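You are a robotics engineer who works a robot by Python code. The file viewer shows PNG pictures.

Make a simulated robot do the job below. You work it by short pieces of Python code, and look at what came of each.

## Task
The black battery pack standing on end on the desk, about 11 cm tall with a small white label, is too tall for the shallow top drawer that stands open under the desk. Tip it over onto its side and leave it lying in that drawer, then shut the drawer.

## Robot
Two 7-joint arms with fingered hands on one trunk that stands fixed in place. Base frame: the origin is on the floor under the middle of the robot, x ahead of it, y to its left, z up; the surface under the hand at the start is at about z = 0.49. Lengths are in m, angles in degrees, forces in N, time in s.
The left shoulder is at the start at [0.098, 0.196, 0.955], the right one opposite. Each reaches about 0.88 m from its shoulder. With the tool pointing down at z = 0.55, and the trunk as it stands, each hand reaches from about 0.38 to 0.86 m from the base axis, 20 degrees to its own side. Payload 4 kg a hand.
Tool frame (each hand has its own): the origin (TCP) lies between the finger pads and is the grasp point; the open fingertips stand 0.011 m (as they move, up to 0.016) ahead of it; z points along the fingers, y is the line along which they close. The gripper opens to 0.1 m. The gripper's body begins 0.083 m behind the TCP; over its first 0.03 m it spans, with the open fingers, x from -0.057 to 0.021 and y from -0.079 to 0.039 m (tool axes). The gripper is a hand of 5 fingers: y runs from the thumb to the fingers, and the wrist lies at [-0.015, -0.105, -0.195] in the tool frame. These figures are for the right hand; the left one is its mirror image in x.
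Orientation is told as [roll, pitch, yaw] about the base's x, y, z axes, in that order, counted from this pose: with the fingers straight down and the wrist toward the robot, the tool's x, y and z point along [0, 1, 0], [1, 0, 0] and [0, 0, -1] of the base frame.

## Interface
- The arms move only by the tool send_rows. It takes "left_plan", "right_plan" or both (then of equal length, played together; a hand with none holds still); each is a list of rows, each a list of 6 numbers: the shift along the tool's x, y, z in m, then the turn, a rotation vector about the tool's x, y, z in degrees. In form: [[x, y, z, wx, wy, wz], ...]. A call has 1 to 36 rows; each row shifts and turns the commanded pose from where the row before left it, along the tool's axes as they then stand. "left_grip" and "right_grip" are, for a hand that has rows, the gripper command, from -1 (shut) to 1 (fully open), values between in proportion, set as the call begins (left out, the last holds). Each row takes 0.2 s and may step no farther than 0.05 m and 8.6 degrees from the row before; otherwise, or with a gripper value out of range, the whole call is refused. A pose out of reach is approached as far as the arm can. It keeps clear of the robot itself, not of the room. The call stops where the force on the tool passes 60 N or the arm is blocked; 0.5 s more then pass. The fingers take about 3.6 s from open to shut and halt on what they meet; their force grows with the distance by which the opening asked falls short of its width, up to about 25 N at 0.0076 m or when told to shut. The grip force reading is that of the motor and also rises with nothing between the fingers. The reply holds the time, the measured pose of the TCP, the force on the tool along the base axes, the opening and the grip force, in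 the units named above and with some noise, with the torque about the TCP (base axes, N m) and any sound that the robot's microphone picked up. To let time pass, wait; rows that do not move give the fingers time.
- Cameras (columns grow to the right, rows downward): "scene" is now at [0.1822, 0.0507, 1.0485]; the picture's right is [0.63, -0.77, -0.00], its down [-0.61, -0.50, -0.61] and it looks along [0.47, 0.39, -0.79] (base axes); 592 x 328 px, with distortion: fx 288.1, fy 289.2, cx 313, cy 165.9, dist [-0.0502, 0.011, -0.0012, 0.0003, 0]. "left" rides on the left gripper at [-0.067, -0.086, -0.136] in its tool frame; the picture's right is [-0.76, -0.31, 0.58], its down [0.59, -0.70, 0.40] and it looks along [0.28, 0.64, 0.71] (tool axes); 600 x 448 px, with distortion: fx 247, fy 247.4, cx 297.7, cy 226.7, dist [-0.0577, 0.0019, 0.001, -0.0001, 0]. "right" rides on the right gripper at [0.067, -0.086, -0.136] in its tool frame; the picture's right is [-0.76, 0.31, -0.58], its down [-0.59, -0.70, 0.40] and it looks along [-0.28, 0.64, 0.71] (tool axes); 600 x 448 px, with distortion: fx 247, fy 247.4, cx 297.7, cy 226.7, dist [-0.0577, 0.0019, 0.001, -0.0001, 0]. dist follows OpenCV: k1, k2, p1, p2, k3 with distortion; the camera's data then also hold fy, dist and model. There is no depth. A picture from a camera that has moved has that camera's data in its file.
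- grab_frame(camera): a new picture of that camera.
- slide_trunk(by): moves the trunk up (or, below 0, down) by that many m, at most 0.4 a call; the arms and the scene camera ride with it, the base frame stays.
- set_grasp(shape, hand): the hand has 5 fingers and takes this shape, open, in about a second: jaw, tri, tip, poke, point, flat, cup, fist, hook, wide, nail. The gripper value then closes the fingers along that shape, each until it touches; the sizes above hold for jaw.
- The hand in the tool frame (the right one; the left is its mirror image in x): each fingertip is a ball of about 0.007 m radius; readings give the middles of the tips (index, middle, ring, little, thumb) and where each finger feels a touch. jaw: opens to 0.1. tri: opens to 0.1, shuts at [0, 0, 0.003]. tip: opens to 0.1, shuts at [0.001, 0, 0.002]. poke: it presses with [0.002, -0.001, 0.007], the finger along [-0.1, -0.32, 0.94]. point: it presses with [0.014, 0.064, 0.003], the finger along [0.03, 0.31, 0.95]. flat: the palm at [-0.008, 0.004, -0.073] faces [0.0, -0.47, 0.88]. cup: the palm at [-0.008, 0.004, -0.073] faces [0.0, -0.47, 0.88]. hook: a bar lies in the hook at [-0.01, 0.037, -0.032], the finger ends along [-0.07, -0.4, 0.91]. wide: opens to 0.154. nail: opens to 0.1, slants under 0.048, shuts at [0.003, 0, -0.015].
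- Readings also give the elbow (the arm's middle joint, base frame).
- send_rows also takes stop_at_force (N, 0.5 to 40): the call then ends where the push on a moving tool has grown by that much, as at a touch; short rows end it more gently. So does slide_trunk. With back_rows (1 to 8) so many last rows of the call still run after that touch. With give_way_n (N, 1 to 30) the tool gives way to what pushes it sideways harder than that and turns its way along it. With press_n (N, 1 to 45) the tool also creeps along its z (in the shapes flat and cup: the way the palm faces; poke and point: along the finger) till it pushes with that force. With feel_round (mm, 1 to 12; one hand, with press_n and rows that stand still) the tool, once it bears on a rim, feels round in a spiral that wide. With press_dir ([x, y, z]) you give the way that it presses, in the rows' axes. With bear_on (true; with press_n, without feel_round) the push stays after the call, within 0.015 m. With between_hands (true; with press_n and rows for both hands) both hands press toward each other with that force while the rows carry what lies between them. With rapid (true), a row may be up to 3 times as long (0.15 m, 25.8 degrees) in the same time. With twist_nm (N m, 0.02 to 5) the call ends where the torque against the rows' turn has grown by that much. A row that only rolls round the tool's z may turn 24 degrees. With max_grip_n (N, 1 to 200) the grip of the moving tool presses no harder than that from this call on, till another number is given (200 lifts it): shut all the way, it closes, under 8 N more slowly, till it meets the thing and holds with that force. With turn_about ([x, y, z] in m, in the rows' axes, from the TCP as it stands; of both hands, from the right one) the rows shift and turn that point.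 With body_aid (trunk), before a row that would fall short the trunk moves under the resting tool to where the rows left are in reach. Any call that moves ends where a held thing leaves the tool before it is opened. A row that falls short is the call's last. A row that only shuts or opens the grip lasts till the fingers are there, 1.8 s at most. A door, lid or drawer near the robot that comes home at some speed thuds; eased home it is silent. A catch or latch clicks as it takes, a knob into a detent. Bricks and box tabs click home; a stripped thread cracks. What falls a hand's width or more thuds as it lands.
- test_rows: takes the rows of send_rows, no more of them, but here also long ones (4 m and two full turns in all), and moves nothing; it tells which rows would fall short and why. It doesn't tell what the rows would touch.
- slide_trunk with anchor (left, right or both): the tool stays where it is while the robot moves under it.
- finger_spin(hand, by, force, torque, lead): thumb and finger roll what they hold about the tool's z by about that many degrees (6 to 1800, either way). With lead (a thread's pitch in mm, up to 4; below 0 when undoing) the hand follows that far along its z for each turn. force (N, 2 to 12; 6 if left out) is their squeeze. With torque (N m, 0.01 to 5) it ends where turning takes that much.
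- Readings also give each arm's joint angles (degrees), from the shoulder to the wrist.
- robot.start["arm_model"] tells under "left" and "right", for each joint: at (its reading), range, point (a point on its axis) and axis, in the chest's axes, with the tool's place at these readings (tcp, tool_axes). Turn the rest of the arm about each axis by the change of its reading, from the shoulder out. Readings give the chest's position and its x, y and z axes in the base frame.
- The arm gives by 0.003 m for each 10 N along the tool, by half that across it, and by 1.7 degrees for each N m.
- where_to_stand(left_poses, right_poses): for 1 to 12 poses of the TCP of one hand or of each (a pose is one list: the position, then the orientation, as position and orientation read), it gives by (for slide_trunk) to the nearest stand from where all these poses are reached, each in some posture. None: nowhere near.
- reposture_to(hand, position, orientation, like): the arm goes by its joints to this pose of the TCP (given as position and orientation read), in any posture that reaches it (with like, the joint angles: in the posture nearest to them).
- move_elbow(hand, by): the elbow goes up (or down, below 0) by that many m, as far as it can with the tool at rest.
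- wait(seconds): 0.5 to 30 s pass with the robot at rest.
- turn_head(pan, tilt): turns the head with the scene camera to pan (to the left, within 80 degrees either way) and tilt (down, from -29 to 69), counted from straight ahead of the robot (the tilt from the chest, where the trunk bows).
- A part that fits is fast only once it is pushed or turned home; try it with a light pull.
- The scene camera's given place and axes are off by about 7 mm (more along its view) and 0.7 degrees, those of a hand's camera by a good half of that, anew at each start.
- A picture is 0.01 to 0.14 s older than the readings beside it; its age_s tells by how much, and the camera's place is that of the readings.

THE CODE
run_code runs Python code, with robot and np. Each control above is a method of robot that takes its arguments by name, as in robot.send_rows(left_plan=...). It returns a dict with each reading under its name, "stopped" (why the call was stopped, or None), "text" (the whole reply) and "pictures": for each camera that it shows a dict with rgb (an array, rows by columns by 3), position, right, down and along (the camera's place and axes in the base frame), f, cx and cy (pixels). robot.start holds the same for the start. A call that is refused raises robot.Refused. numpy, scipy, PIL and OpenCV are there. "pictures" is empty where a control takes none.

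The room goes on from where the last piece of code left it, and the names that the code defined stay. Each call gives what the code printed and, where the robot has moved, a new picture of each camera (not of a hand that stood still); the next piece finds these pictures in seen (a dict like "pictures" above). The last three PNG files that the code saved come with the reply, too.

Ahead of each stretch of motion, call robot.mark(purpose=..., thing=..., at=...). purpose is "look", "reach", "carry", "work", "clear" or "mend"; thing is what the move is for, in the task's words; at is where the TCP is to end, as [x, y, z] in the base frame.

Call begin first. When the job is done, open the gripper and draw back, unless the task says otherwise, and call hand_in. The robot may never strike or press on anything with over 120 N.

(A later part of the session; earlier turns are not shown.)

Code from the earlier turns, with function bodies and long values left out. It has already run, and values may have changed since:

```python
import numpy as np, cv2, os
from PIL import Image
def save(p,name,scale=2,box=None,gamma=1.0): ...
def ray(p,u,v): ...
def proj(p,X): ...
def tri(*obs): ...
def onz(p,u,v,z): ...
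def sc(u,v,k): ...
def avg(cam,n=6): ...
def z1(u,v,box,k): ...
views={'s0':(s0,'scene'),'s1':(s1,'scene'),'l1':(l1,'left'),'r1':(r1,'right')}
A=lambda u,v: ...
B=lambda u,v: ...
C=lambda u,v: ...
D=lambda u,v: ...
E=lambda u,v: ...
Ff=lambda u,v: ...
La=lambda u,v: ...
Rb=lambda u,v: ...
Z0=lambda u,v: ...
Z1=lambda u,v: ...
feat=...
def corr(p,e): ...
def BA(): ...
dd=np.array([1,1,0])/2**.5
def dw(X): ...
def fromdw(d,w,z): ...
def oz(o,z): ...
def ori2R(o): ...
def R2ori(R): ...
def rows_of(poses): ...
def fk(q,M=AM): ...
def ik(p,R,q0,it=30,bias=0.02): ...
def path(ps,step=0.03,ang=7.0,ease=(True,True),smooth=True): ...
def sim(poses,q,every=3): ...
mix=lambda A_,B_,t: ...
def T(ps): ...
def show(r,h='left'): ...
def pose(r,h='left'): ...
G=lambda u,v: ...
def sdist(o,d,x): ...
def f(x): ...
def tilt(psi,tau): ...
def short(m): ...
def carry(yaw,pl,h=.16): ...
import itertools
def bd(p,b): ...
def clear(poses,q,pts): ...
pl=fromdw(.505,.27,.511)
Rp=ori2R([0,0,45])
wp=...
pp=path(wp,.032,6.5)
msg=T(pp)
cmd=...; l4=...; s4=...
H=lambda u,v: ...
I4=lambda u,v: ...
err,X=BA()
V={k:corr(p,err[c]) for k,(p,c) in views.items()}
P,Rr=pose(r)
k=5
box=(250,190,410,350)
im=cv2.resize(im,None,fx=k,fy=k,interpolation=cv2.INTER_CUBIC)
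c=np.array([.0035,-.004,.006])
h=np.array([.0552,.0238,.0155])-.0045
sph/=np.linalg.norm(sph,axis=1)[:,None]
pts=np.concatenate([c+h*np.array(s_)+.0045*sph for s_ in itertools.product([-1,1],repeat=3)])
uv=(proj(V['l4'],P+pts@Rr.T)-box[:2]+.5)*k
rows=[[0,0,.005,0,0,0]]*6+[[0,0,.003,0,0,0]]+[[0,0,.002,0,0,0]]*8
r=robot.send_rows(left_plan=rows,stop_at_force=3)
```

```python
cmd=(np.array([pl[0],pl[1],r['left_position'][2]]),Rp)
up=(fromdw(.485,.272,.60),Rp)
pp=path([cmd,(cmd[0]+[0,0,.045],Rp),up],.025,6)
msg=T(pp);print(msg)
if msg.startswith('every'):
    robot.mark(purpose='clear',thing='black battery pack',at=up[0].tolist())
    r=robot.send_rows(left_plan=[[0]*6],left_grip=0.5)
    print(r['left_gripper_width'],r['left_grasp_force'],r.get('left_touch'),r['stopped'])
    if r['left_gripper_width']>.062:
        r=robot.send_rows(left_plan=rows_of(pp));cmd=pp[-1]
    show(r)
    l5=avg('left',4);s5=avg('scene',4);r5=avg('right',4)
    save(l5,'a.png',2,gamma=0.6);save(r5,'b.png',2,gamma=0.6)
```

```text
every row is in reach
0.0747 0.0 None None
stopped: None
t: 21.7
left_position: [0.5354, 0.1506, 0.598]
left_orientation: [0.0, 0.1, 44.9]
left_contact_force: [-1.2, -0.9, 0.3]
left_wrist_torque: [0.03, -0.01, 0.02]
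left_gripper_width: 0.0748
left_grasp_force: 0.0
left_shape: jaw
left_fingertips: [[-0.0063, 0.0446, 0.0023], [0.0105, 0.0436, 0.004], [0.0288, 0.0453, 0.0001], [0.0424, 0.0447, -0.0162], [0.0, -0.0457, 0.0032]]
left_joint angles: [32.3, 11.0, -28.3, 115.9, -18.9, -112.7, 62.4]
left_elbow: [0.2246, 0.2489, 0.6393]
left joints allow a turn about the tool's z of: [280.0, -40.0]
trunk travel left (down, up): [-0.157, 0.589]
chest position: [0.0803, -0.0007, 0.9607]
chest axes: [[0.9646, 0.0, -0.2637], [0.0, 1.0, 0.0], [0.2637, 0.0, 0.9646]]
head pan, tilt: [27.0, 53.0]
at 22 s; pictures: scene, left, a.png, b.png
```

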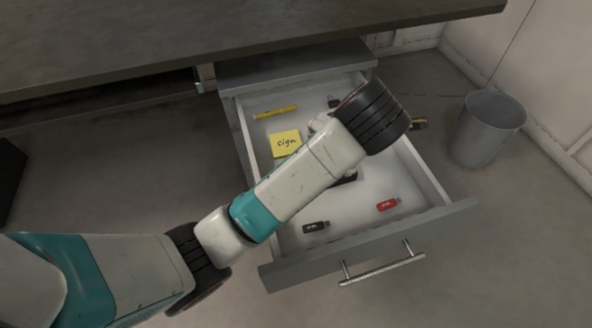

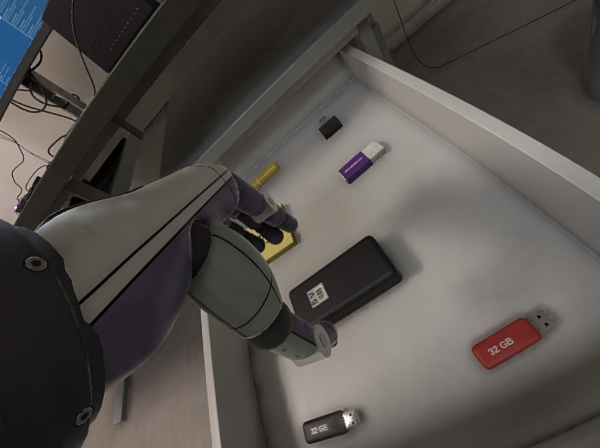

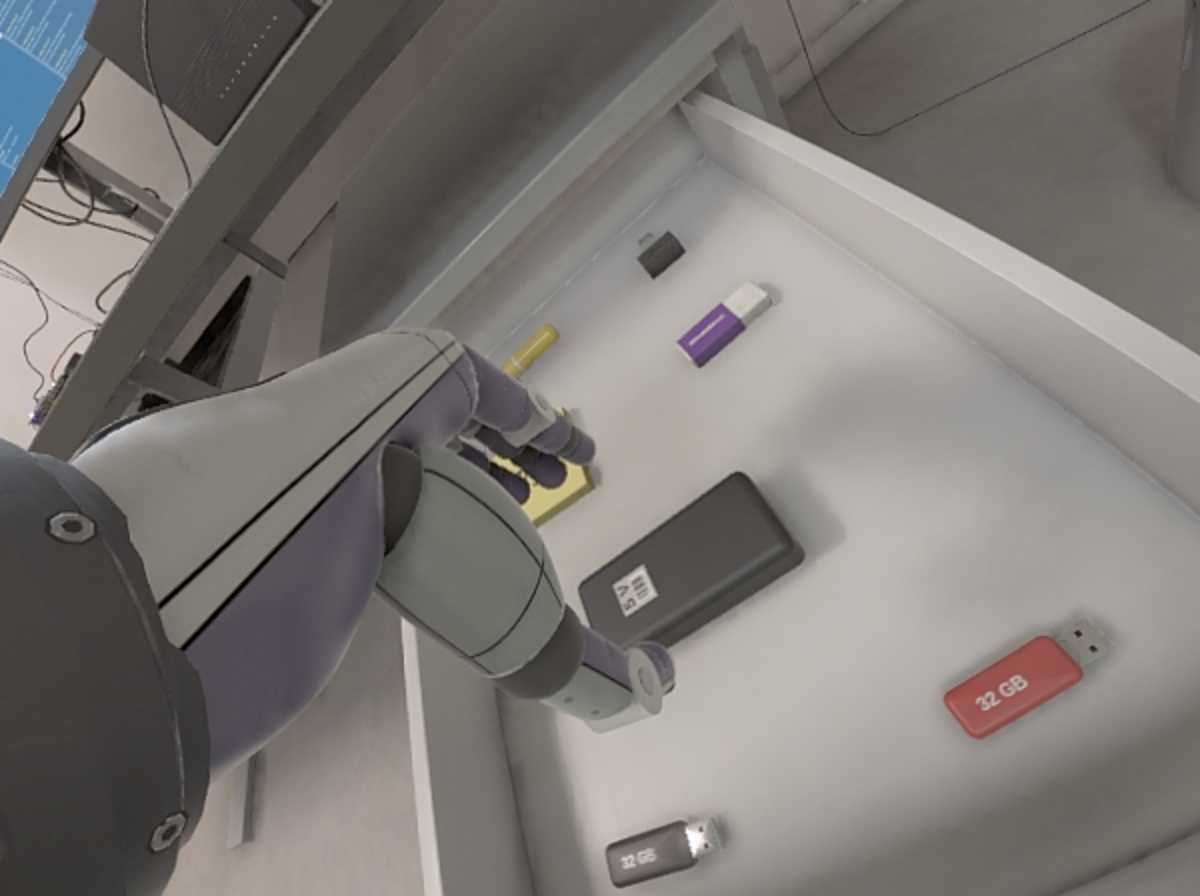

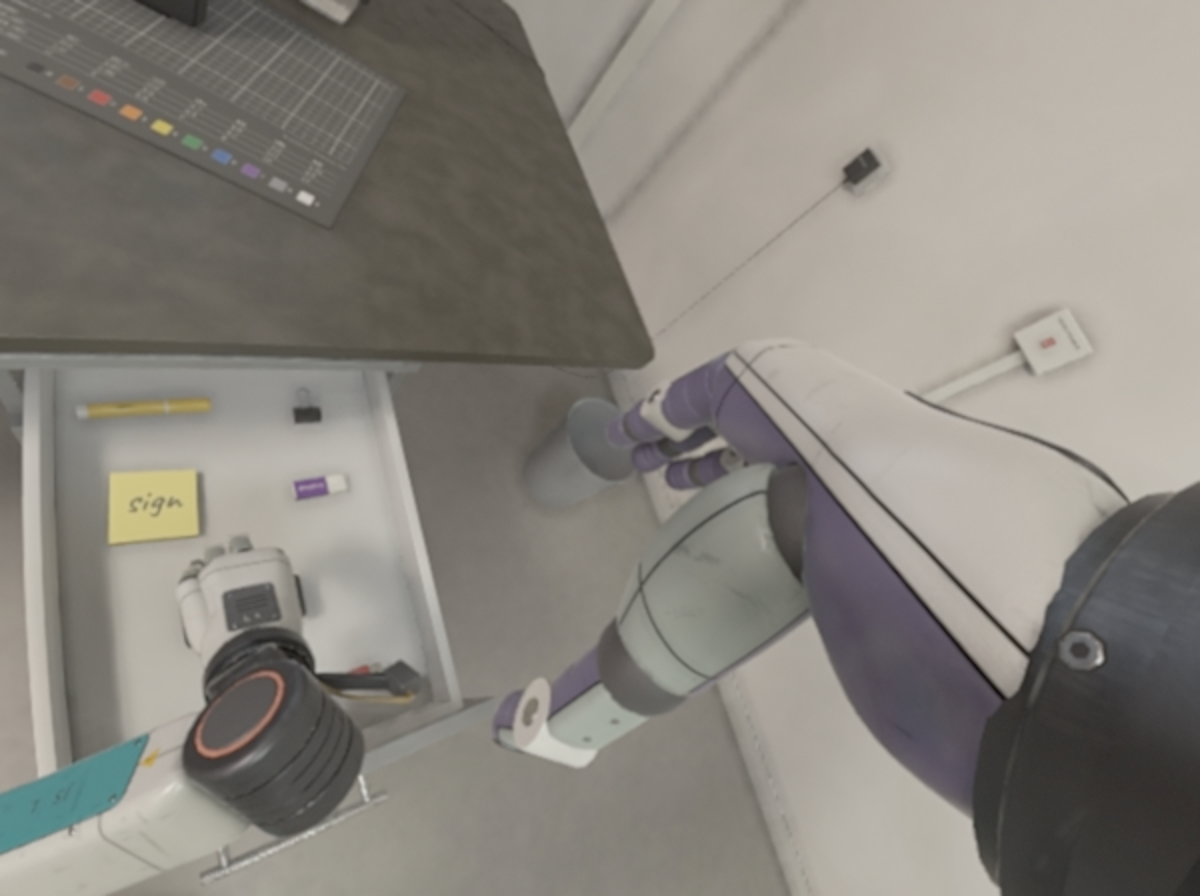

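```python
qn=np.array(r['left_joint angles'])
def reach_wp(psi,tau,w,d0=.215,z=.494):
    Rq=tilt(psi,tau)
    return [cmd,(fromdw(.37,(w+.272)/2,.618),mix(Rp,Rq,.65)),(fromdw(.255,w,.595),Rq),(fromdw(d0,w,.54),Rq),(fromdw(d0,w,z),Rq)]
for w in (.29,.33):
  for psi,tau in [(38,20),(30,20),(30,30),(20,20),(20,30),(10,25)]:
    a=path(reach_wp(psi,tau,w),.03,6.5);Rq=a[-1][1]
    b=[(fromdw(d,w,.494),Rq) for d in np.linspace(.25,.69,10)]
    print(w,psi,tau,len(a)-1,short(T(a+b)))
```

```text
0.29 38 20 14 every row is in reach
0.29 30 20 14 every row is in reach
0.29 30 30 14 every row is in reach
0.29 20 20 14 every row is in reach
0.29 20 30 14 every row is in reach
0.29 10 25 15 every row is in reach
0.33 38 20 14 row 11 (row 11: the arm would meet the robot's body; short by 0.01 m and 0.0 degrees; another posture of the arm reaches the last pose)
0.33 30 20 14 every row is in reach
0.33 30 30 14 every row is in reach
0.33 20 20 14 every row is in reach
0.33 20 30 15 every row is in reach
0.33 10 25 15 every row is in reach
at 22 s; pictures: scene
```

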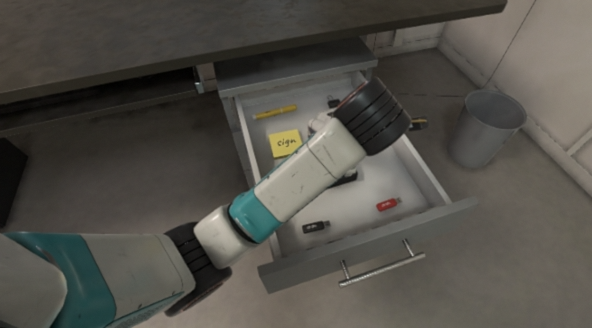

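```python
shutpts=np.array([[x,y,z] for x in (-.014,.05) for y,z in [(0,.011),(.03,.002),(.048,-.024),(.04,-.07),(-.05,-.01),(-.068,-.12)]])
for w,psi,tau in [(.29,38,20),(.29,30,20),(.29,20,20)]:
    a=path(reach_wp(psi,tau,w,.205),.03,6.5);Rq=a[-1][1]
    b=[(fromdw(d,w,.494),Rq) for d in np.linspace(.25,.69,10)]
    print(w,psi,tau,short(T(a+b)))
    sim(a+b,qn,3);print(clear(a,qn,shutpts))
    print('bar',min(np.hypot(dw(p+R@t)[0]-.273,dw(p+R@t)[2]-.518)-.006 for p,R in a for t in shutpts))
```

```text
0.29 38 20 row 10, 11 (row 10: the arm would meet the robot's body; short by 0.004 m and 0.0 degrees; another posture of the arm reaches the last pose)
0 [0.535 0.151 0.6  ] [  32.   11.  -28.  116.  -20. -113.   62.] 0.0 elb [ 0.33 -0.02  0.64] wr [0.38 0.26 0.79]
3 [0.498 0.106 0.614] [  28.    7.  -38.  122.  -34. -115.   61.] 0.0 elb [ 0.3  -0.01  0.63] wr [0.3  0.26 0.79]
6 [0.44  0.038 0.616] [  21.   -1.  -51.  122.  -56. -114.   60.] 0.0 elb [ 0.22 -0.01  0.62] wr [0.19 0.26 0.78]
9 [ 0.383 -0.027  0.593] [  11.   -8.  -60.  114.  -71. -109.   66.] 0.0 elb [ 0.15 -0.02  0.62] wr [0.09 0.26 0.74]
12 [ 0.35  -0.06   0.524] [   3.  -10.  -60.  101.  -75. -102.   79.] 0.0 elb [ 0.11 -0.05  0.63] wr [0.04 0.26 0.67]
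15 [ 0.382 -0.028  0.494] [  4.  -8. -53. 100. -72. -95.  80.] 0.0 elb [ 0.12 -0.05  0.62] wr [0.09 0.26 0.64]
18 [0.486 0.075 0.494] [ 11.  -1. -38. 104. -58. -86.  71.] 0.0 elb [ 0.19 -0.05  0.61] wr [0.23 0.26 0.64]
21 [0.589 0.179 0.494] [ 22.   6. -26.  96. -43. -76.  66.] 0.0 elb [ 0.27 -0.04  0.62] wr [0.38 0.26 0.64]
24 [0.693 0.283 0.494] [ 37.  12. -19.  77. -32. -63.  63.] 0.0 elb [ 0.36 -0.01  0.65] wr [0.53 0.26 0.64]
{'arm-lwall': 0.067, 'hand-front': 0.025, 'arm-front': 0.029}
bar 0.024758738595722717
0.29 30 20 every row is in reach
0 [0.535 0.151 0.6  ] [  32.   11.  -28.  116.  -20. -113.   62.] 0.0 elb [ 0.33 -0.02  0.64] wr [0.38 0.26 0.79]
3 [0.498 0.106 0.614] [  29.    8.  -38.  123.  -32. -115.   60.] 0.0 elb [ 0.3  -0.02  0.63] wr [0.3  0.25 0.79]
6 [0.44  0.038 0.616] [  22.    3.  -53.  124.  -51. -114.   58.] 0.0 elb [ 0.24 -0.02  0.62] wr [0.19 0.25 0.78]
9 [ 0.383 -0.027  0.593] [  13.   -4.  -62.  117.  -66. -109.   61.] 0.0 elb [ 0.17 -0.03  0.61] wr [0.09 0.25 0.74]
12 [ 0.35  -0.06   0.524] [   4.   -7.  -62.  104.  -71. -100.   73.] 0.0 elb [ 0.13 -0.06  0.62] wr [0.05 0.25 0.67]
15 [ 0.382 -0.028  0.494] [  4.  -4. -55. 103. -68. -93.  74.] 0.0 elb [ 0.14 -0.07  0.62] wr [0.09 0.25 0.64]
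18 [0.486 0.075 0.494] [ 12.   3. -40. 106. -54. -83.  66.] 0.0 elb [ 0.21 -0.07  0.61] wr [0.24 0.25 0.64]
21 [0.589 0.179 0.494] [ 22.  10. -27.  98. -38. -74.  60.] 0.0 elb [ 0.29 -0.05  0.62] wr [0.38 0.25 0.64]
24 [0.693 0.283 0.494] [ 36.  16. -21.  79. -26. -60.  57.] 0.0 elb [ 0.37 -0.03  0.65] wr [0.53 0.25 0.64]
{'arm-lwall': 0.069, 'hand-front': 0.025, 'arm-front': 0.031}
bar 0.021815283568570758
0.29 20 20 every row is in reach
0 [0.535 0.151 0.6  ] [  32.   11.  -28.  116.  -20. -113.   62.] 0.0 elb [ 0.33 -0.02  0.64] wr [0.38 0.26 0.79]
3 [0.498 0.106 0.614] [  29.   10.  -38.  123.  -30. -113.   58.] 0.0 elb [ 0.31 -0.02  0.63] wr [0.3  0.25 0.79]
6 [0.44  0.038 0.616] [  23.    5.  -54.  126.  -46. -112.   53.] 0.0 elb [ 0.26 -0.03  0.62] wr [0.19 0.24 0.78]
9 [ 0.383 -0.027  0.593] [  14.   -1.  -64.  120.  -61. -107.   54.] 0.0 elb [ 0.19 -0.04  0.61] wr [0.1  0.23 0.75]
12 [ 0.35  -0.06   0.524] [  6.  -3. -64. 108. -67. -98.  65.] 0.0 elb [ 0.15 -0.07  0.62] wr [0.05 0.23 0.68]
15 [ 0.382 -0.028  0.494] [  5.  -0. -57. 107. -63. -90.  66.] 0.0 elb [ 0.16 -0.08  0.61] wr [0.1  0.23 0.65]
18 [0.486 0.075 0.494] [ 12.   8. -42. 109. -48. -81.  59.] 0.0 elb [ 0.23 -0.08  0.61] wr [0.25 0.23 0.65]
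21 [0.589 0.179 0.494] [ 22.  16. -30. 101. -31. -70.  54.] 0.0 elb [ 0.31 -0.07  0.63] wr [0.39 0.23 0.65]
24 [0.693 0.283 0.494] [ 36.  21. -24.  81. -18. -56.  49.] 0.0 elb [ 0.39 -0.05  0.66] wr [0.54 0.23 0.65]
{'arm-lwall': 0.071, 'hand-front': 0.024, 'arm-front': 0.034}
bar 0.01590821763631175
at 22 s; pictures: scene
```

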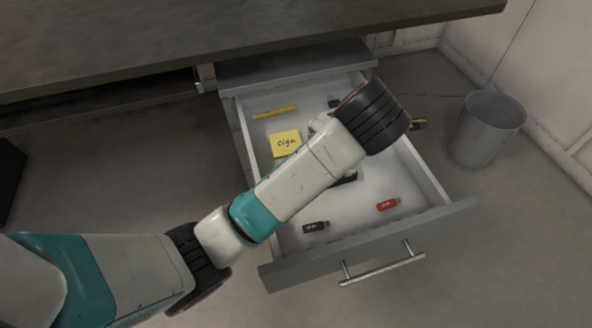

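```python
a=path(reach_wp(30,20,.29,.208),.03,6.5);Rq=a[-1][1]
msg=T(a);print(msg)
if msg.startswith('every'):
    robot.mark(purpose='reach',thing='top drawer',at=a[-1][0].tolist())
    r=robot.send_rows(left_plan=rows_of(a),left_grip=-1);cmd=a[-1]
    show(r);print(dw(r['left_position']),dw(r['left_elbow']))
    l6=avg('left',4);s6=avg('scene',4);r6=avg('right',4)
    save(l6,'a.png',2,gamma=0.6);save(s6,'b.png',2.5,gamma=0.6)
```

```text
every row is in reach
stopped: None
t: 25.0
left_position: [0.3512, -0.0576, 0.4925]
left_orientation: [5.6, -19.0, 29.1]
left_contact_force: [-0.7, -0.9, 0.3]
left_wrist_torque: [-0.02, -0.02, -0.02]
left_gripper_width: 0.0
left_grasp_force: 16.1
left_shape: jaw
left_fingertips: [[-0.0064, 0.0056, 0.0019], [0.0115, 0.0028, 0.0038], [0.0271, 0.0038, 0.0003], [0.0415, 0.0052, -0.0118], [0.0004, -0.0063, 0.0032]]
left_joint angles: [14.0, -1.8, -70.0, 99.8, -59.8, -107.8, 82.0]
left_elbow: [0.1007, 0.1578, 0.6112]
left joints allow a turn about the tool's z of: [330.0, -10.0]
trunk travel left (down, up): [-0.157, 0.589]
chest position: [0.0794, 0.0003, 0.9604]
chest axes: [[0.9646, 0.0, -0.2636], [0.0, 1.0, 0.0], [0.2636, 0.0, 0.9646]]
head pan, tilt: [27.0, 53.0]
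[0.2076 0.2891 0.4925] [ 0.1828 -0.0404  0.6112]
at 25 s; pictures: scene, left, a.png, b.png
```

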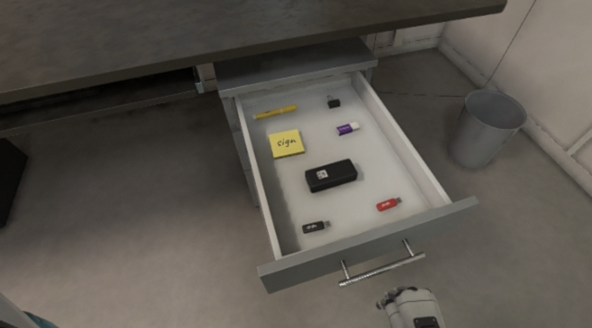

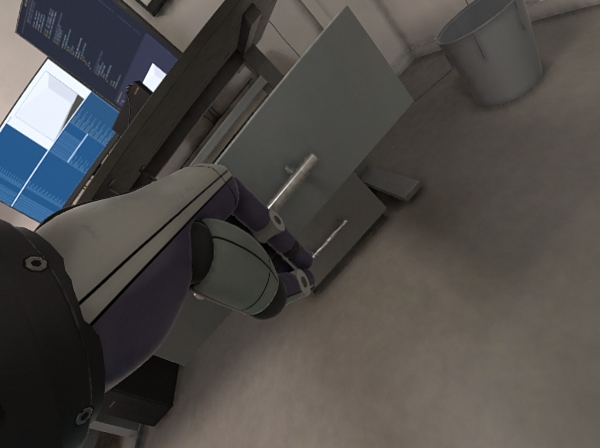

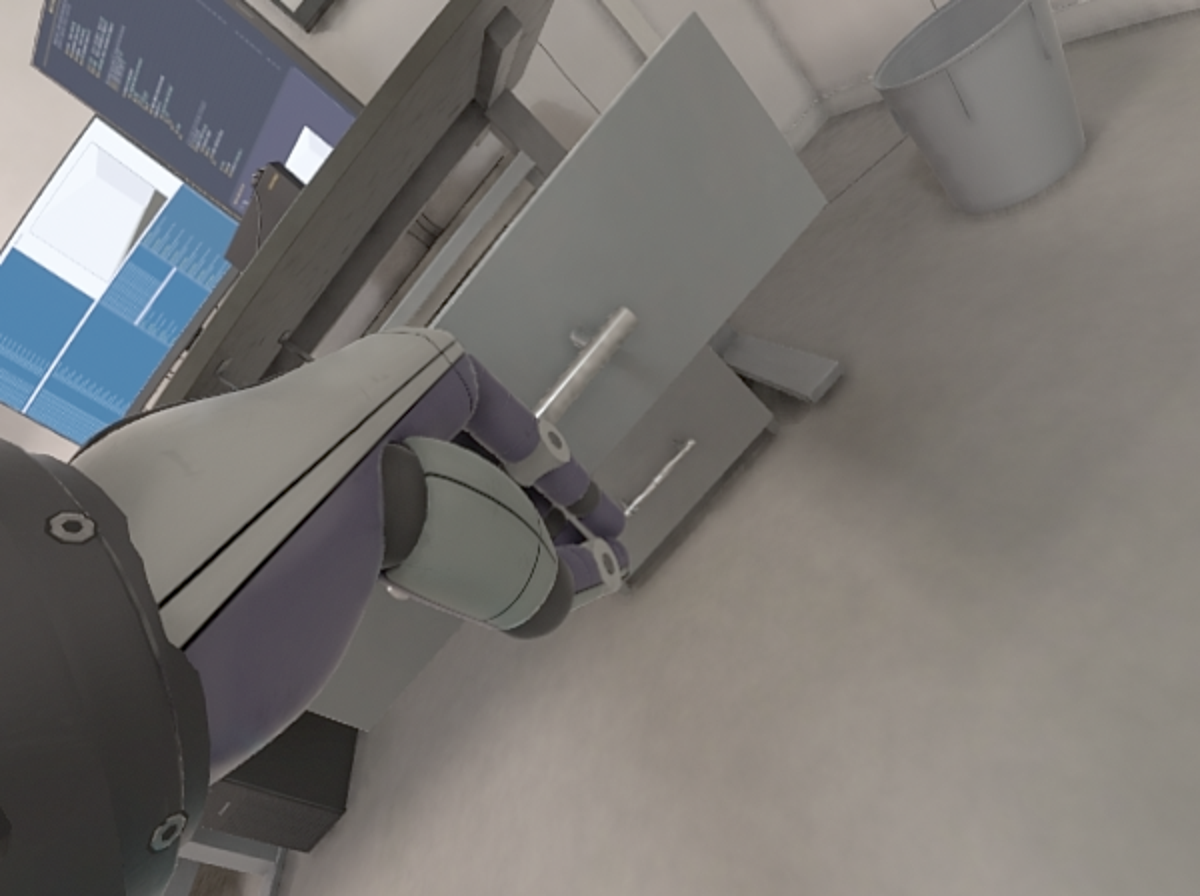

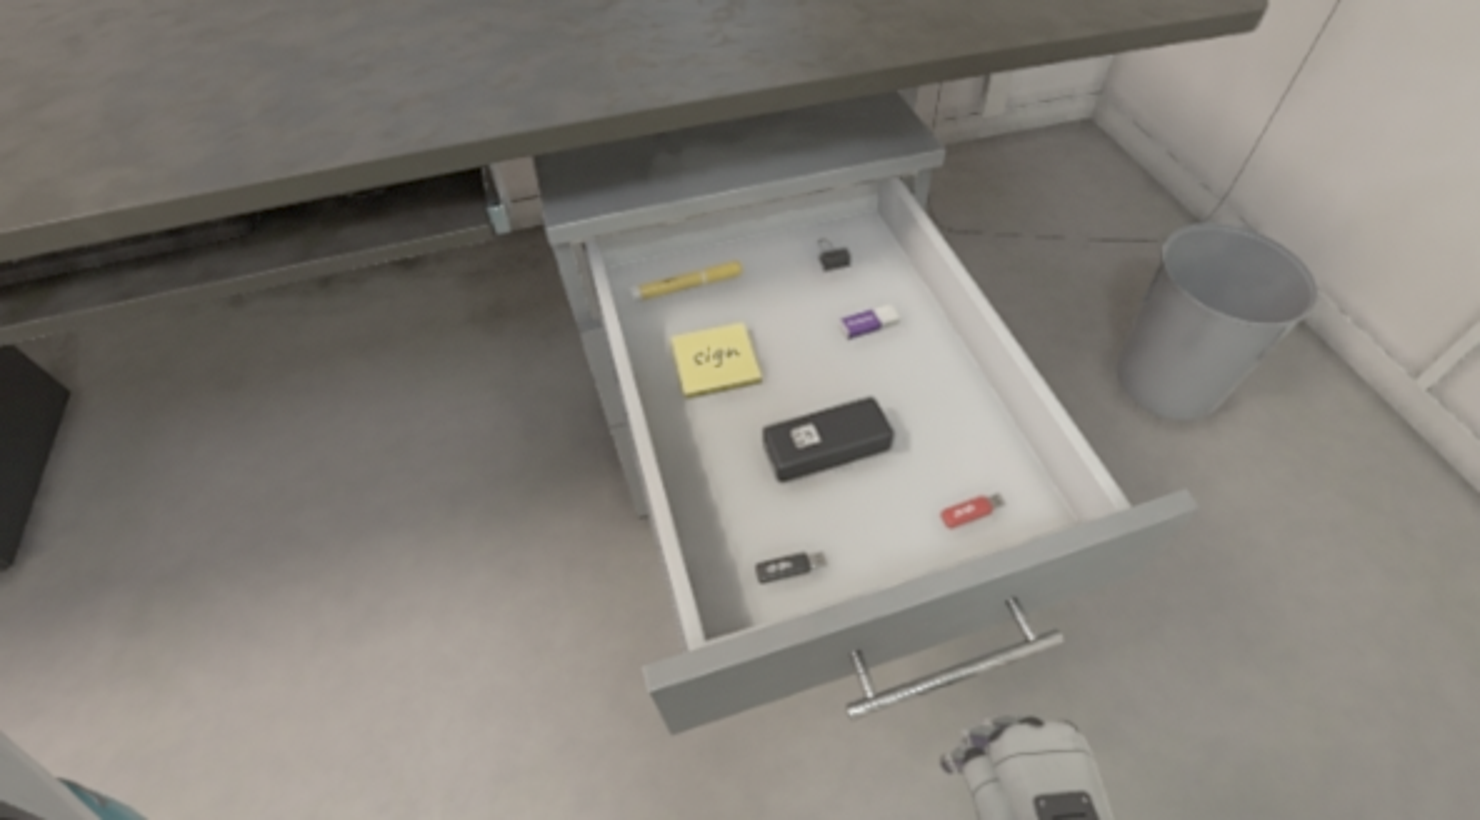

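```python
L6=corr(l6,err['left']);S6=corr(s6,err['scene'])
he=tri((L6,*sc(628,312,2)),(S6,*sc(1061,637,2.5)));print('handle end',dw(he[0]),he[1])
fc=tri((L6,*sc(696,12,2)),(S6,*sc(1198,505,2.5)));print('front corner',dw(fc[0]),fc[1])
fb=tri((L6,*sc(365,731,2)),(S6,*sc(670,734,2.5)));print('front bottom left',dw(fb[0]),fb[1])
st=[.006]*6+list(np.arange(7,17)/1000)+[.017]*8+list(np.arange(16,4,-1)/1000)
print(len(st),sum(st))
td=Rq.T@dd
rows=[[*map(float,td*s_),0,0,0] for s_ in st]
msg=robot.test_rows(left_plan=rows)['text'].split('\n')[0];print(msg)
if msg.startswith('every') and abs(he[0][2]-.52)<.007:
    robot.mark(purpose='work',thing='top drawer',at=fromdw(.68,.29,.494).tolist())
    r=robot.send_rows(left_plan=rows);cmd=(cmd[0]+dd*sum(st),Rq)
    show(r);print(dw(r['left_position']),dw(r['left_elbow']))
    l7=avg('left',4);s7=avg('scene',4)
    save(l7,'a.png',2,gamma=0.6);save(s7,'b.png',2.5,gamma=0.6)
```

```text
handle end [0.2715 0.363  0.5178] [0.0001, 0.0001]
front corner [0.3138 0.4883 0.5725] [0.0005, 0.0005]
front bottom left [0.312  0.0703 0.4605] [0.0001, 0.0001]
36 0.41300000000000026
every row is in reach
stopped: None
t: 32.7
left_position: [0.6427, 0.2324, 0.4931]
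left_orientation: [5.3, -19.4, 29.1]
left_contact_force: [-3.4, -3.3, 0.4]
left_wrist_torque: [0.11, -0.06, 0.03]
left_gripper_width: 0.0
left_grasp_force: 3.4
left_shape: jaw
left_fingertips: [[-0.0063, 0.005, 0.0022], [0.0098, 0.001, 0.0036], [0.0271, 0.0026, 0.0005], [0.0415, 0.0052, -0.0118], [-0.0003, -0.0052, 0.0018]]
left_touch: [-, [0.012, 0.0263, -0.0161], [0.031, 0.0208, -0.0151], -, -]
left_joint angles: [34.2, 22.3, -36.2, 89.8, -25.0, -72.8, 68.7]
left_elbow: [0.2295, 0.3106, 0.6551]
left joints allow a turn about the tool's z of: [240.0, -140.0]
trunk travel left (down, up): [-0.157, 0.589]
chest position: [0.08, -0.0002, 0.9602]
chest axes: [[0.9644, 0.0, -0.2644], [0.0, 1.0, 0.0001], [0.2644, -0.0001, 0.9644]]
head pan, tilt: [27.0, 53.0]
[0.6188 0.2901 0.4931] [ 0.3819 -0.0573  0.6551]
at 33 s; pictures: scene, left, a.png, b.png
```

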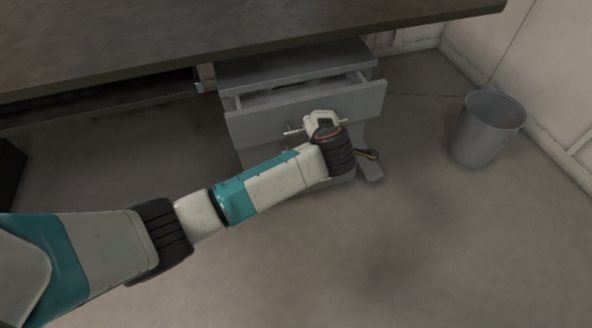

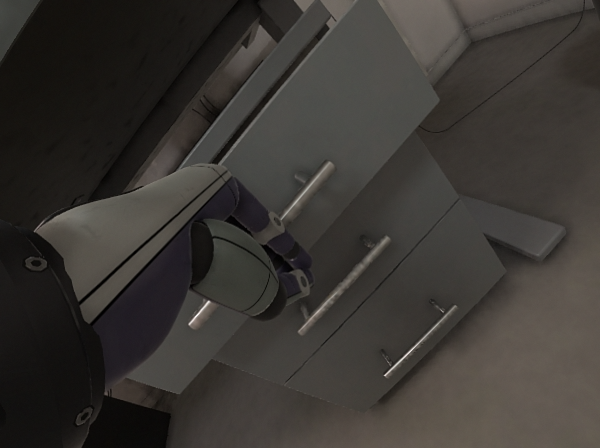

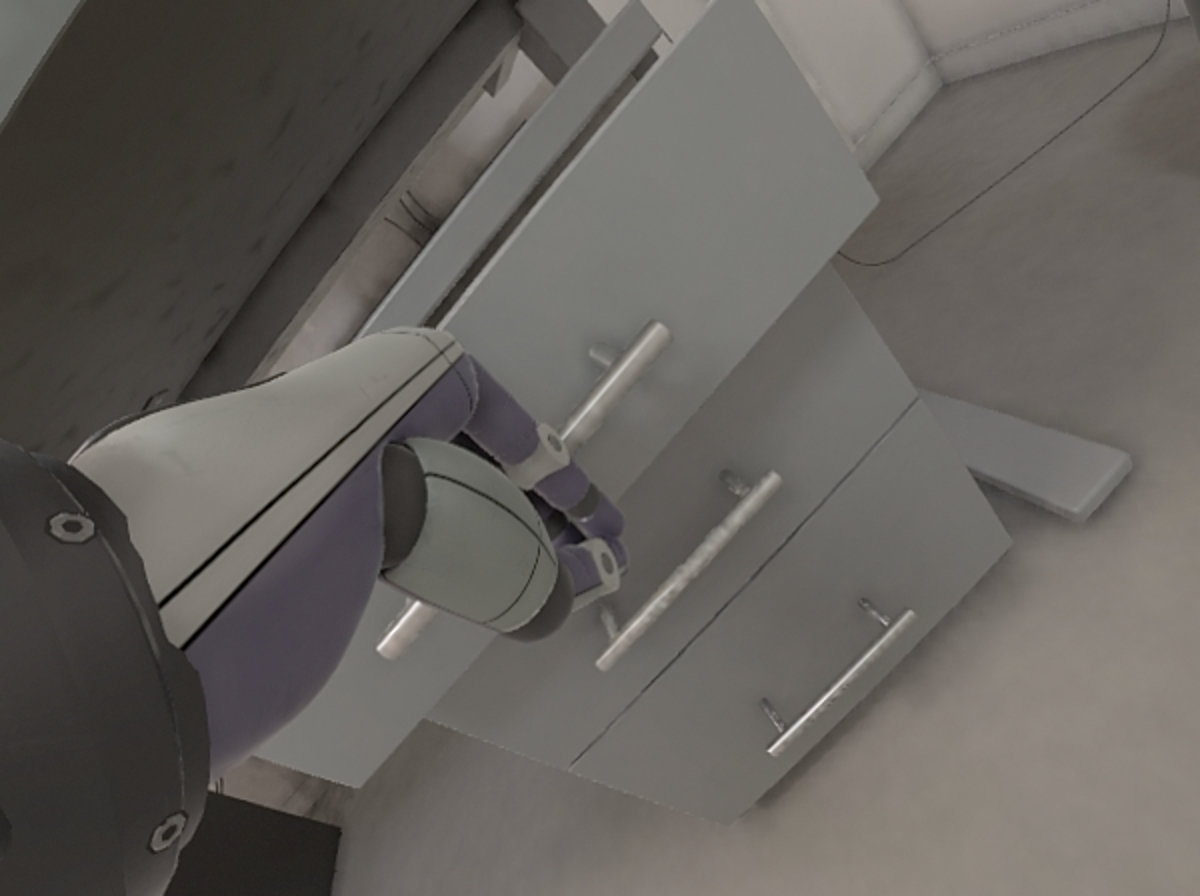

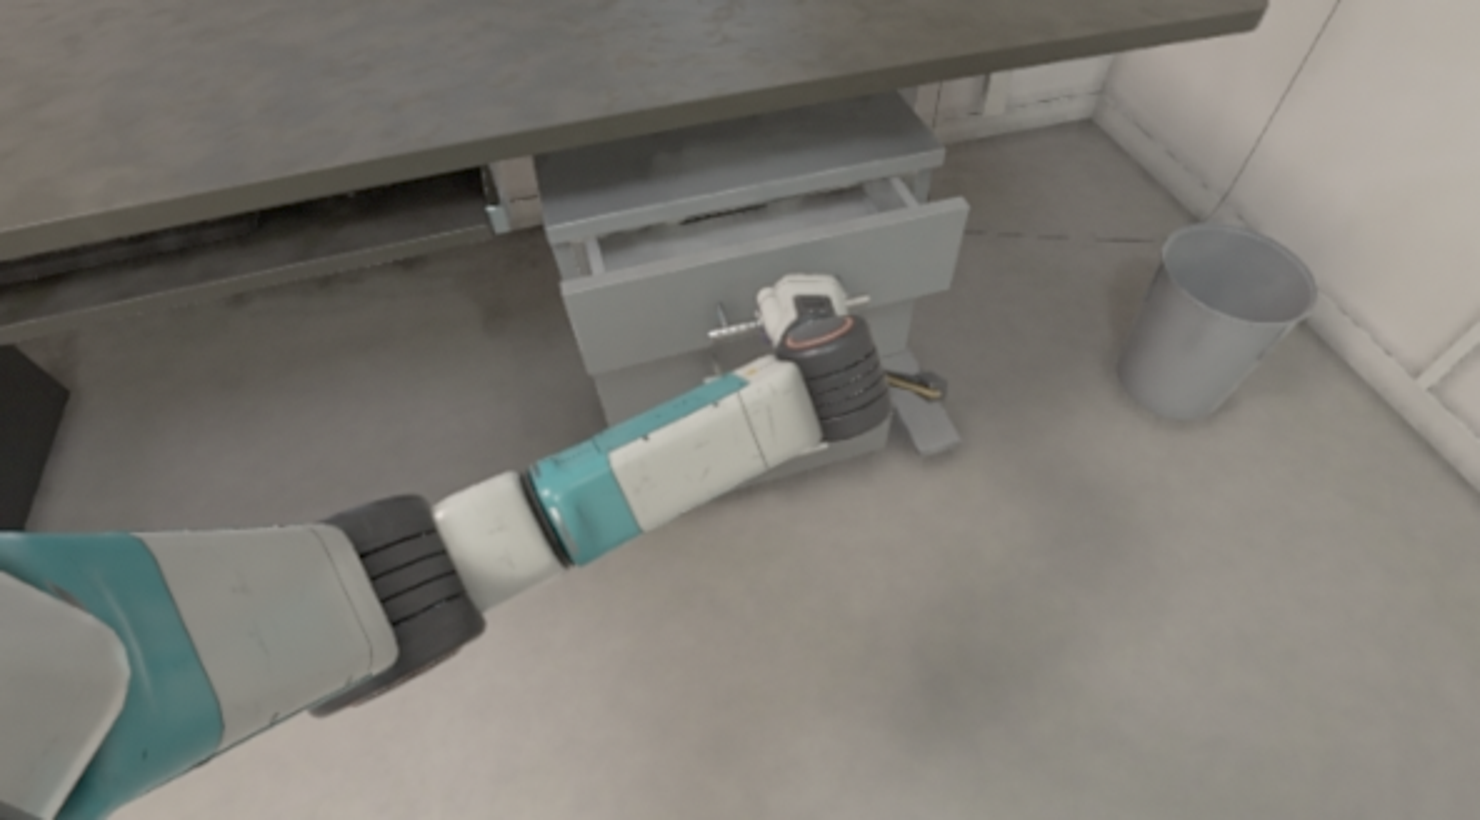

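```python
L7=corr(l7,err['left']);S7=corr(s7,err['scene'])
print('handle',dw(tri((L7,*sc(662,327,2)),(S7,*sc(870,298,2.5)))[0]),'corner',dw(tri((L7,*sc(879,199,2)),(S7,*sc(950,289,2.5)))[0]))
st=[.005]*11+[.003]*10
rows=[[*map(float,td*s_),0,0,0] for s_ in st]
robot.mark(purpose='work',thing='top drawer',at=fromdw(.688,.29,.494).tolist())
r=robot.send_rows(left_plan=rows,stop_at_force=10)
show(r);print(dw(r['left_position']),dw(r['left_elbow']))
l8=avg('left',5);s8=avg('scene',5)
save(l8,'a.png',2,gamma=0.6);save(s8,'b.png',5,box=(180,20,420,210),gamma=0.6)
```

```text
handle [0.644  0.3634 0.517 ] corner [0.6829 0.4865 0.4602]
stopped: stopped in row 18 (left hand): the force on the tool changed by as much as was asked; the commanded pose now lies on the row's line, as far along as the tool got
t: 36.7
left_position: [0.6903, 0.2792, 0.4922]
left_orientation: [5.3, -19.4, 29.2]
left_contact_force: [-2.5, -0.9, 1.4]
left_wrist_torque: [0.04, -0.07, 0.05]
left_gripper_width: 0.0
left_grasp_force: 3.2
left_shape: jaw
left_fingertips: [[-0.006, 0.0047, 0.0012], [0.0098, 0.001, 0.0036], [0.0269, 0.0022, 0.0002], [0.0415, 0.0052, -0.0118], [-0.0003, -0.0052, 0.0018]]
left_touch: [-, [0.012, 0.0265, -0.0175], [0.0312, 0.0211, -0.0165], -, -]
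left_joint angles: [39.8, 23.1, -33.5, 79.2, -21.1, -64.6, 66.4]
left_elbow: [0.2552, 0.3163, 0.6718]
left joints allow a turn about the tool's z of: [150.0, -90.0]
trunk travel left (down, up): [-0.157, 0.59]
chest position: [0.0799, -0.0001, 0.9603]
chest axes: [[0.9645, 0.0, -0.2643], [0.0, 1.0, 0.0], [0.2643, 0.0, 0.9645]]
head pan, tilt: [27.0, 53.0]
heard: click
stopped in row 18 (left hand): the force on the tool changed by as much as was asked; the commanded pose now lies on the row's line, as far along as the tool got
[0.6855 0.2907 0.4922] [ 0.4041 -0.0432  0.6718]
at 37 s; pictures: scene, left, a.png, b.png
```

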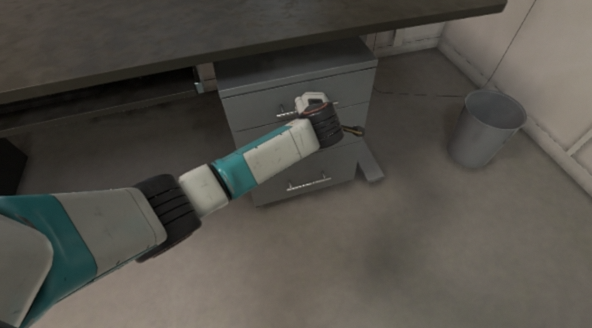

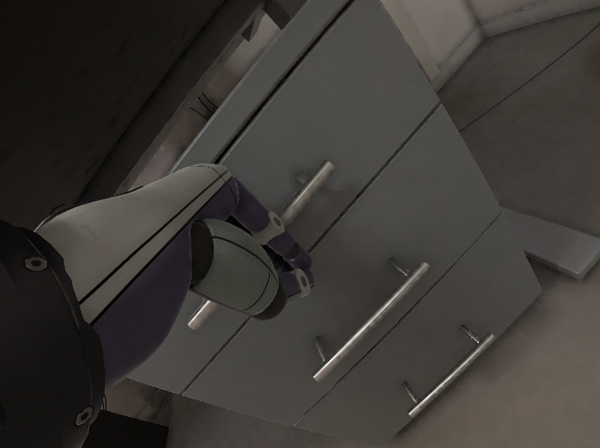

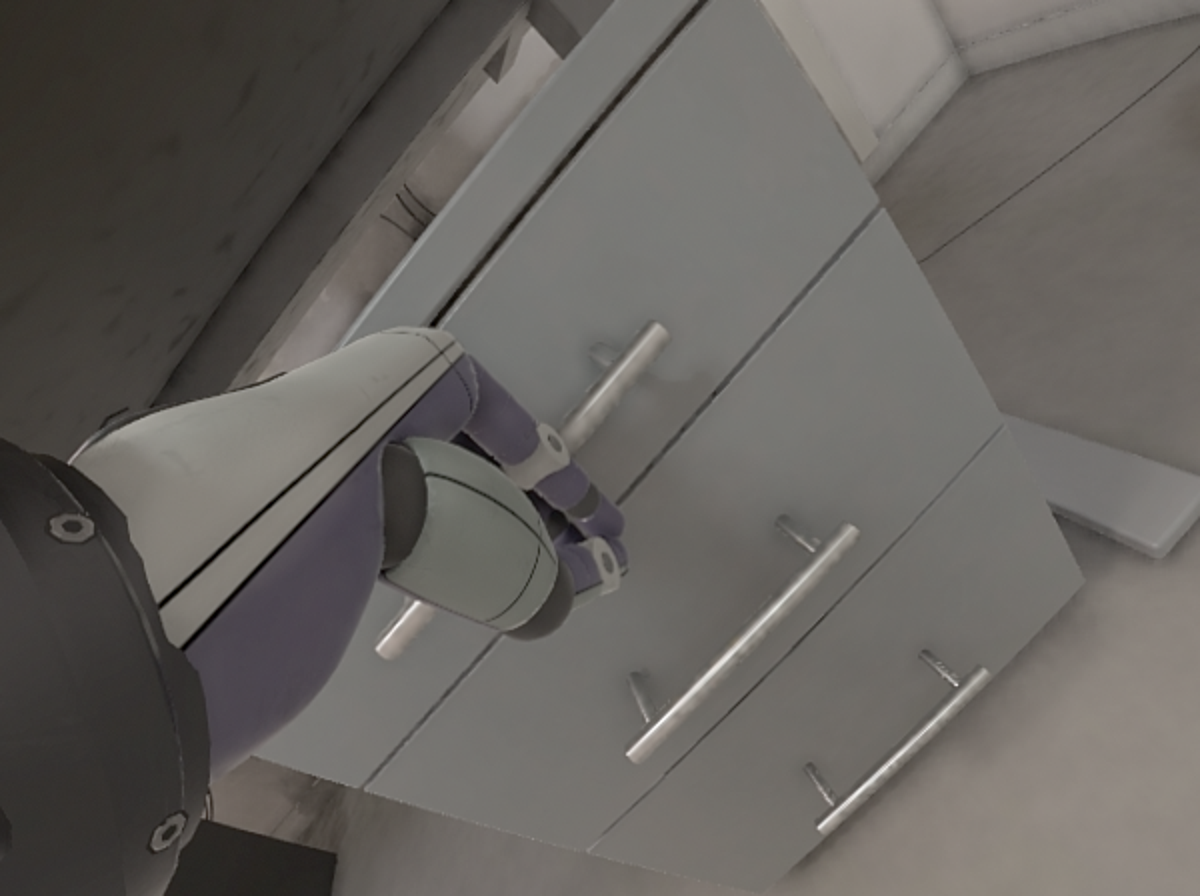

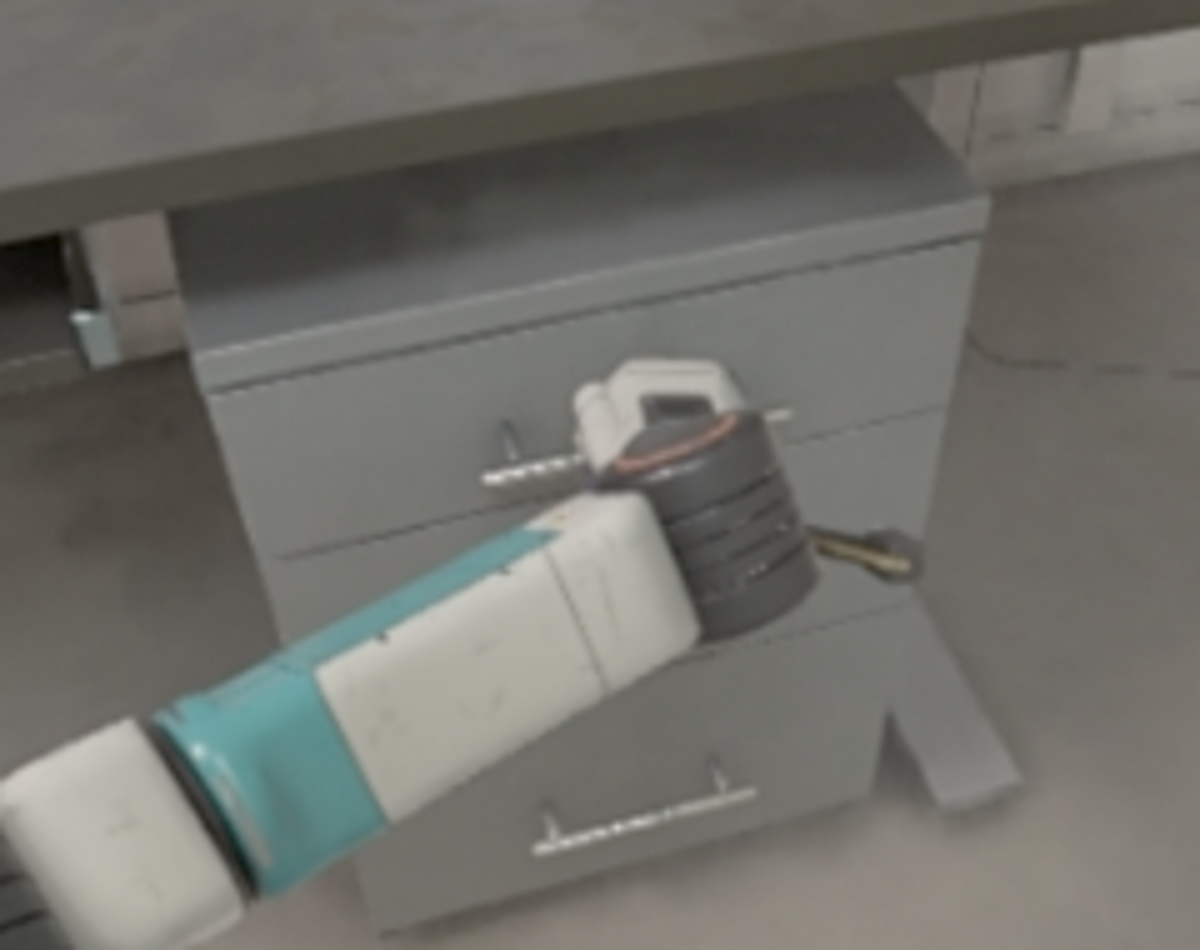

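```python
cmd=(np.array(r['left_position']),Rq)
end=(cmd[0]-.18*dd+[0,0,.04],Rq)
pp=path([cmd,end],.03,6);msg=T(pp);print(msg)
if msg.startswith('every'):
    robot.mark(purpose='clear',thing='top drawer',at=end[0].tolist())
    r=robot.send_rows(left_plan=rows_of(pp),left_grip=1)
    show(r)
    l9=avg('left',5);s9=avg('scene',5)
    save(l9,'a.png',2,gamma=0.6);save(s9,'b.png',5,box=(180,20,420,210),gamma=0.6)
```

```text
every row is in reach
stopped: None
t: 39.0
left_position: [0.5628, 0.1535, 0.5332]
left_orientation: [5.5, -19.2, 29.0]
left_contact_force: [0.3, -0.7, 0.1]
left_wrist_torque: [-0.02, -0.03, 0.01]
left_gripper_width: 0.0998
left_grasp_force: 0.0
left_shape: jaw
left_fingertips: [[-0.007, 0.0552, -0.0001], [0.0105, 0.0566, 0.0037], [0.0267, 0.0567, -0.0001], [0.0429, 0.0537, -0.0207], [0.0005, -0.0579, 0.003]]
left_joint angles: [26.9, 17.7, -40.1, 107.6, -33.2, -88.7, 65.8]
left_elbow: [0.1868, 0.284, 0.635]
left joints allow a turn about the tool's z of: [290.0, -100.0]
trunk travel left (down, up): [-0.157, 0.59]
chest position: [0.0802, -0.0001, 0.9599]
chest axes: [[0.9643, 0.0, -0.2649], [0.0, 1.0, -0.0001], [0.2649, 0.0001, 0.9643]]
head pan, tilt: [27.0, 53.0]
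at 39 s; pictures: scene, left, a.png, b.png
```

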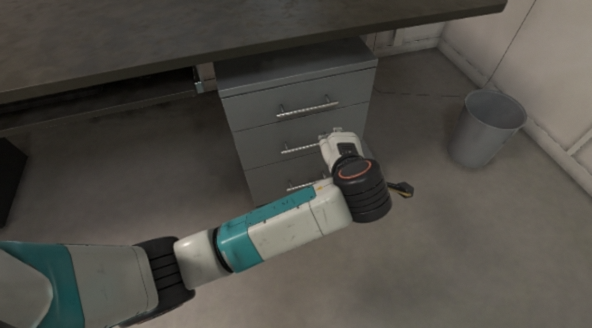

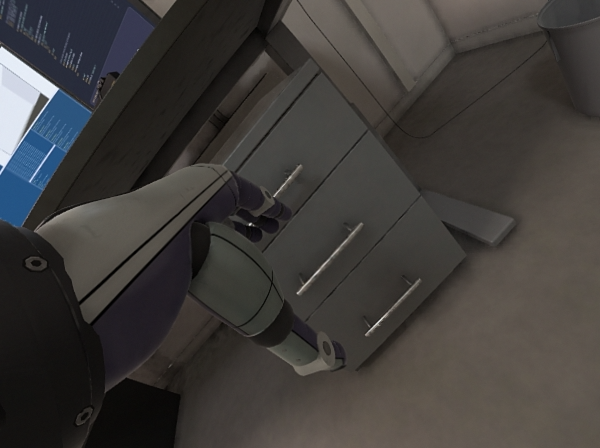

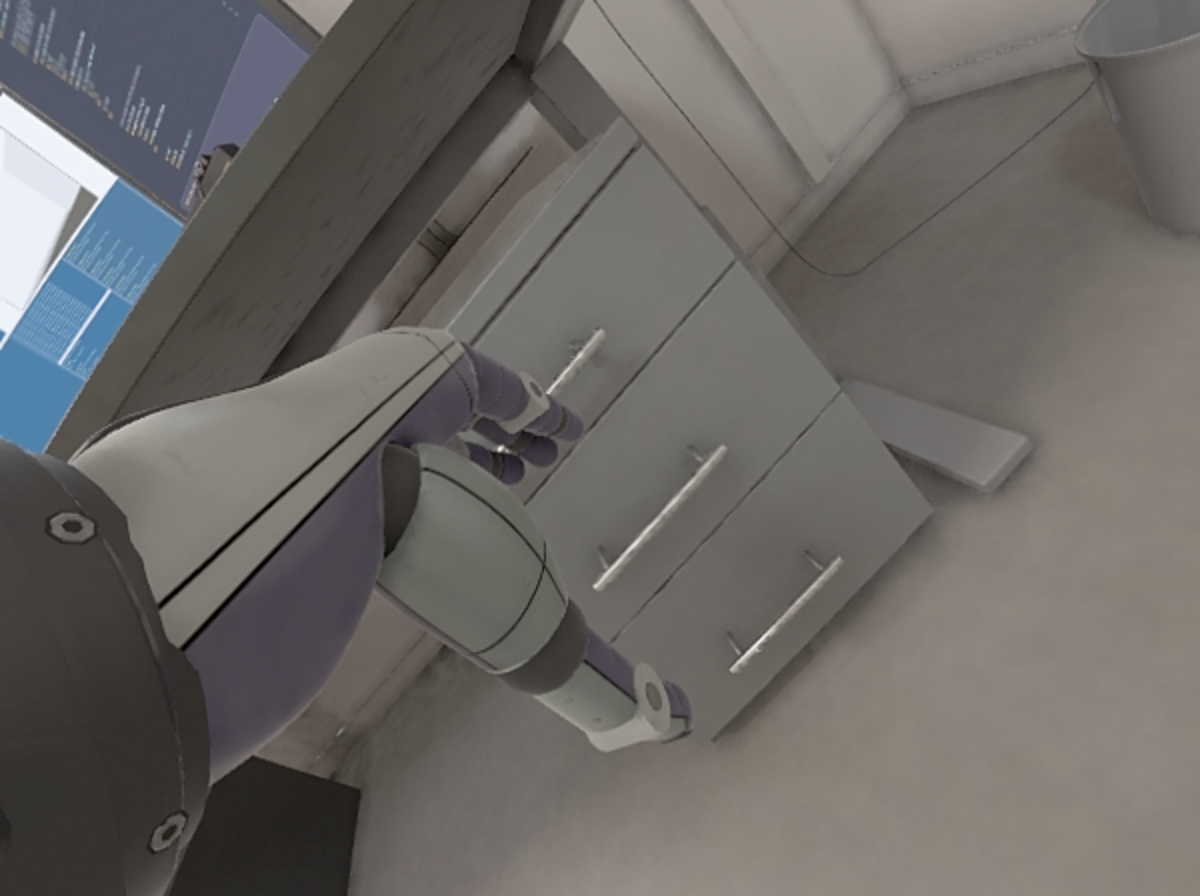

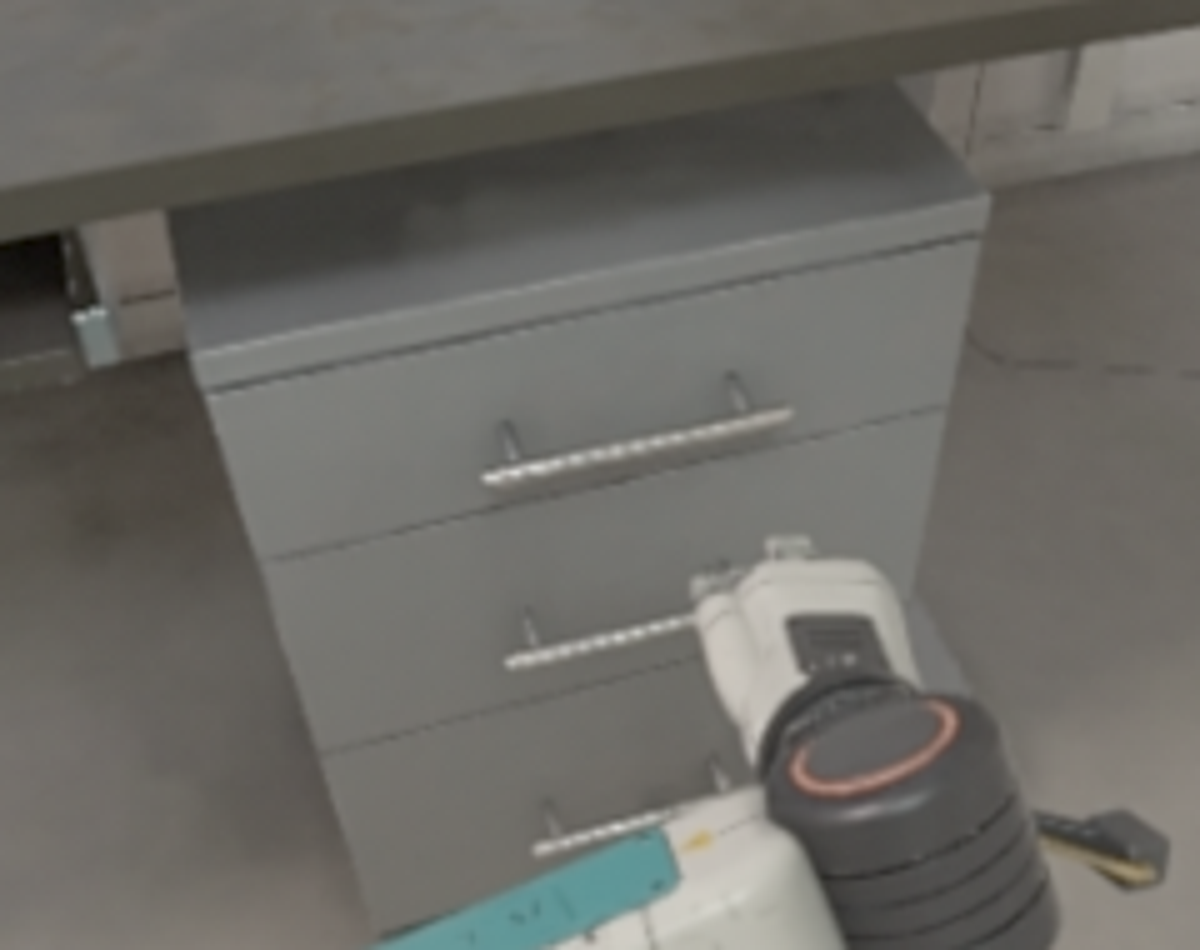

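Request:
hand_in()

```text
Handed in.
```

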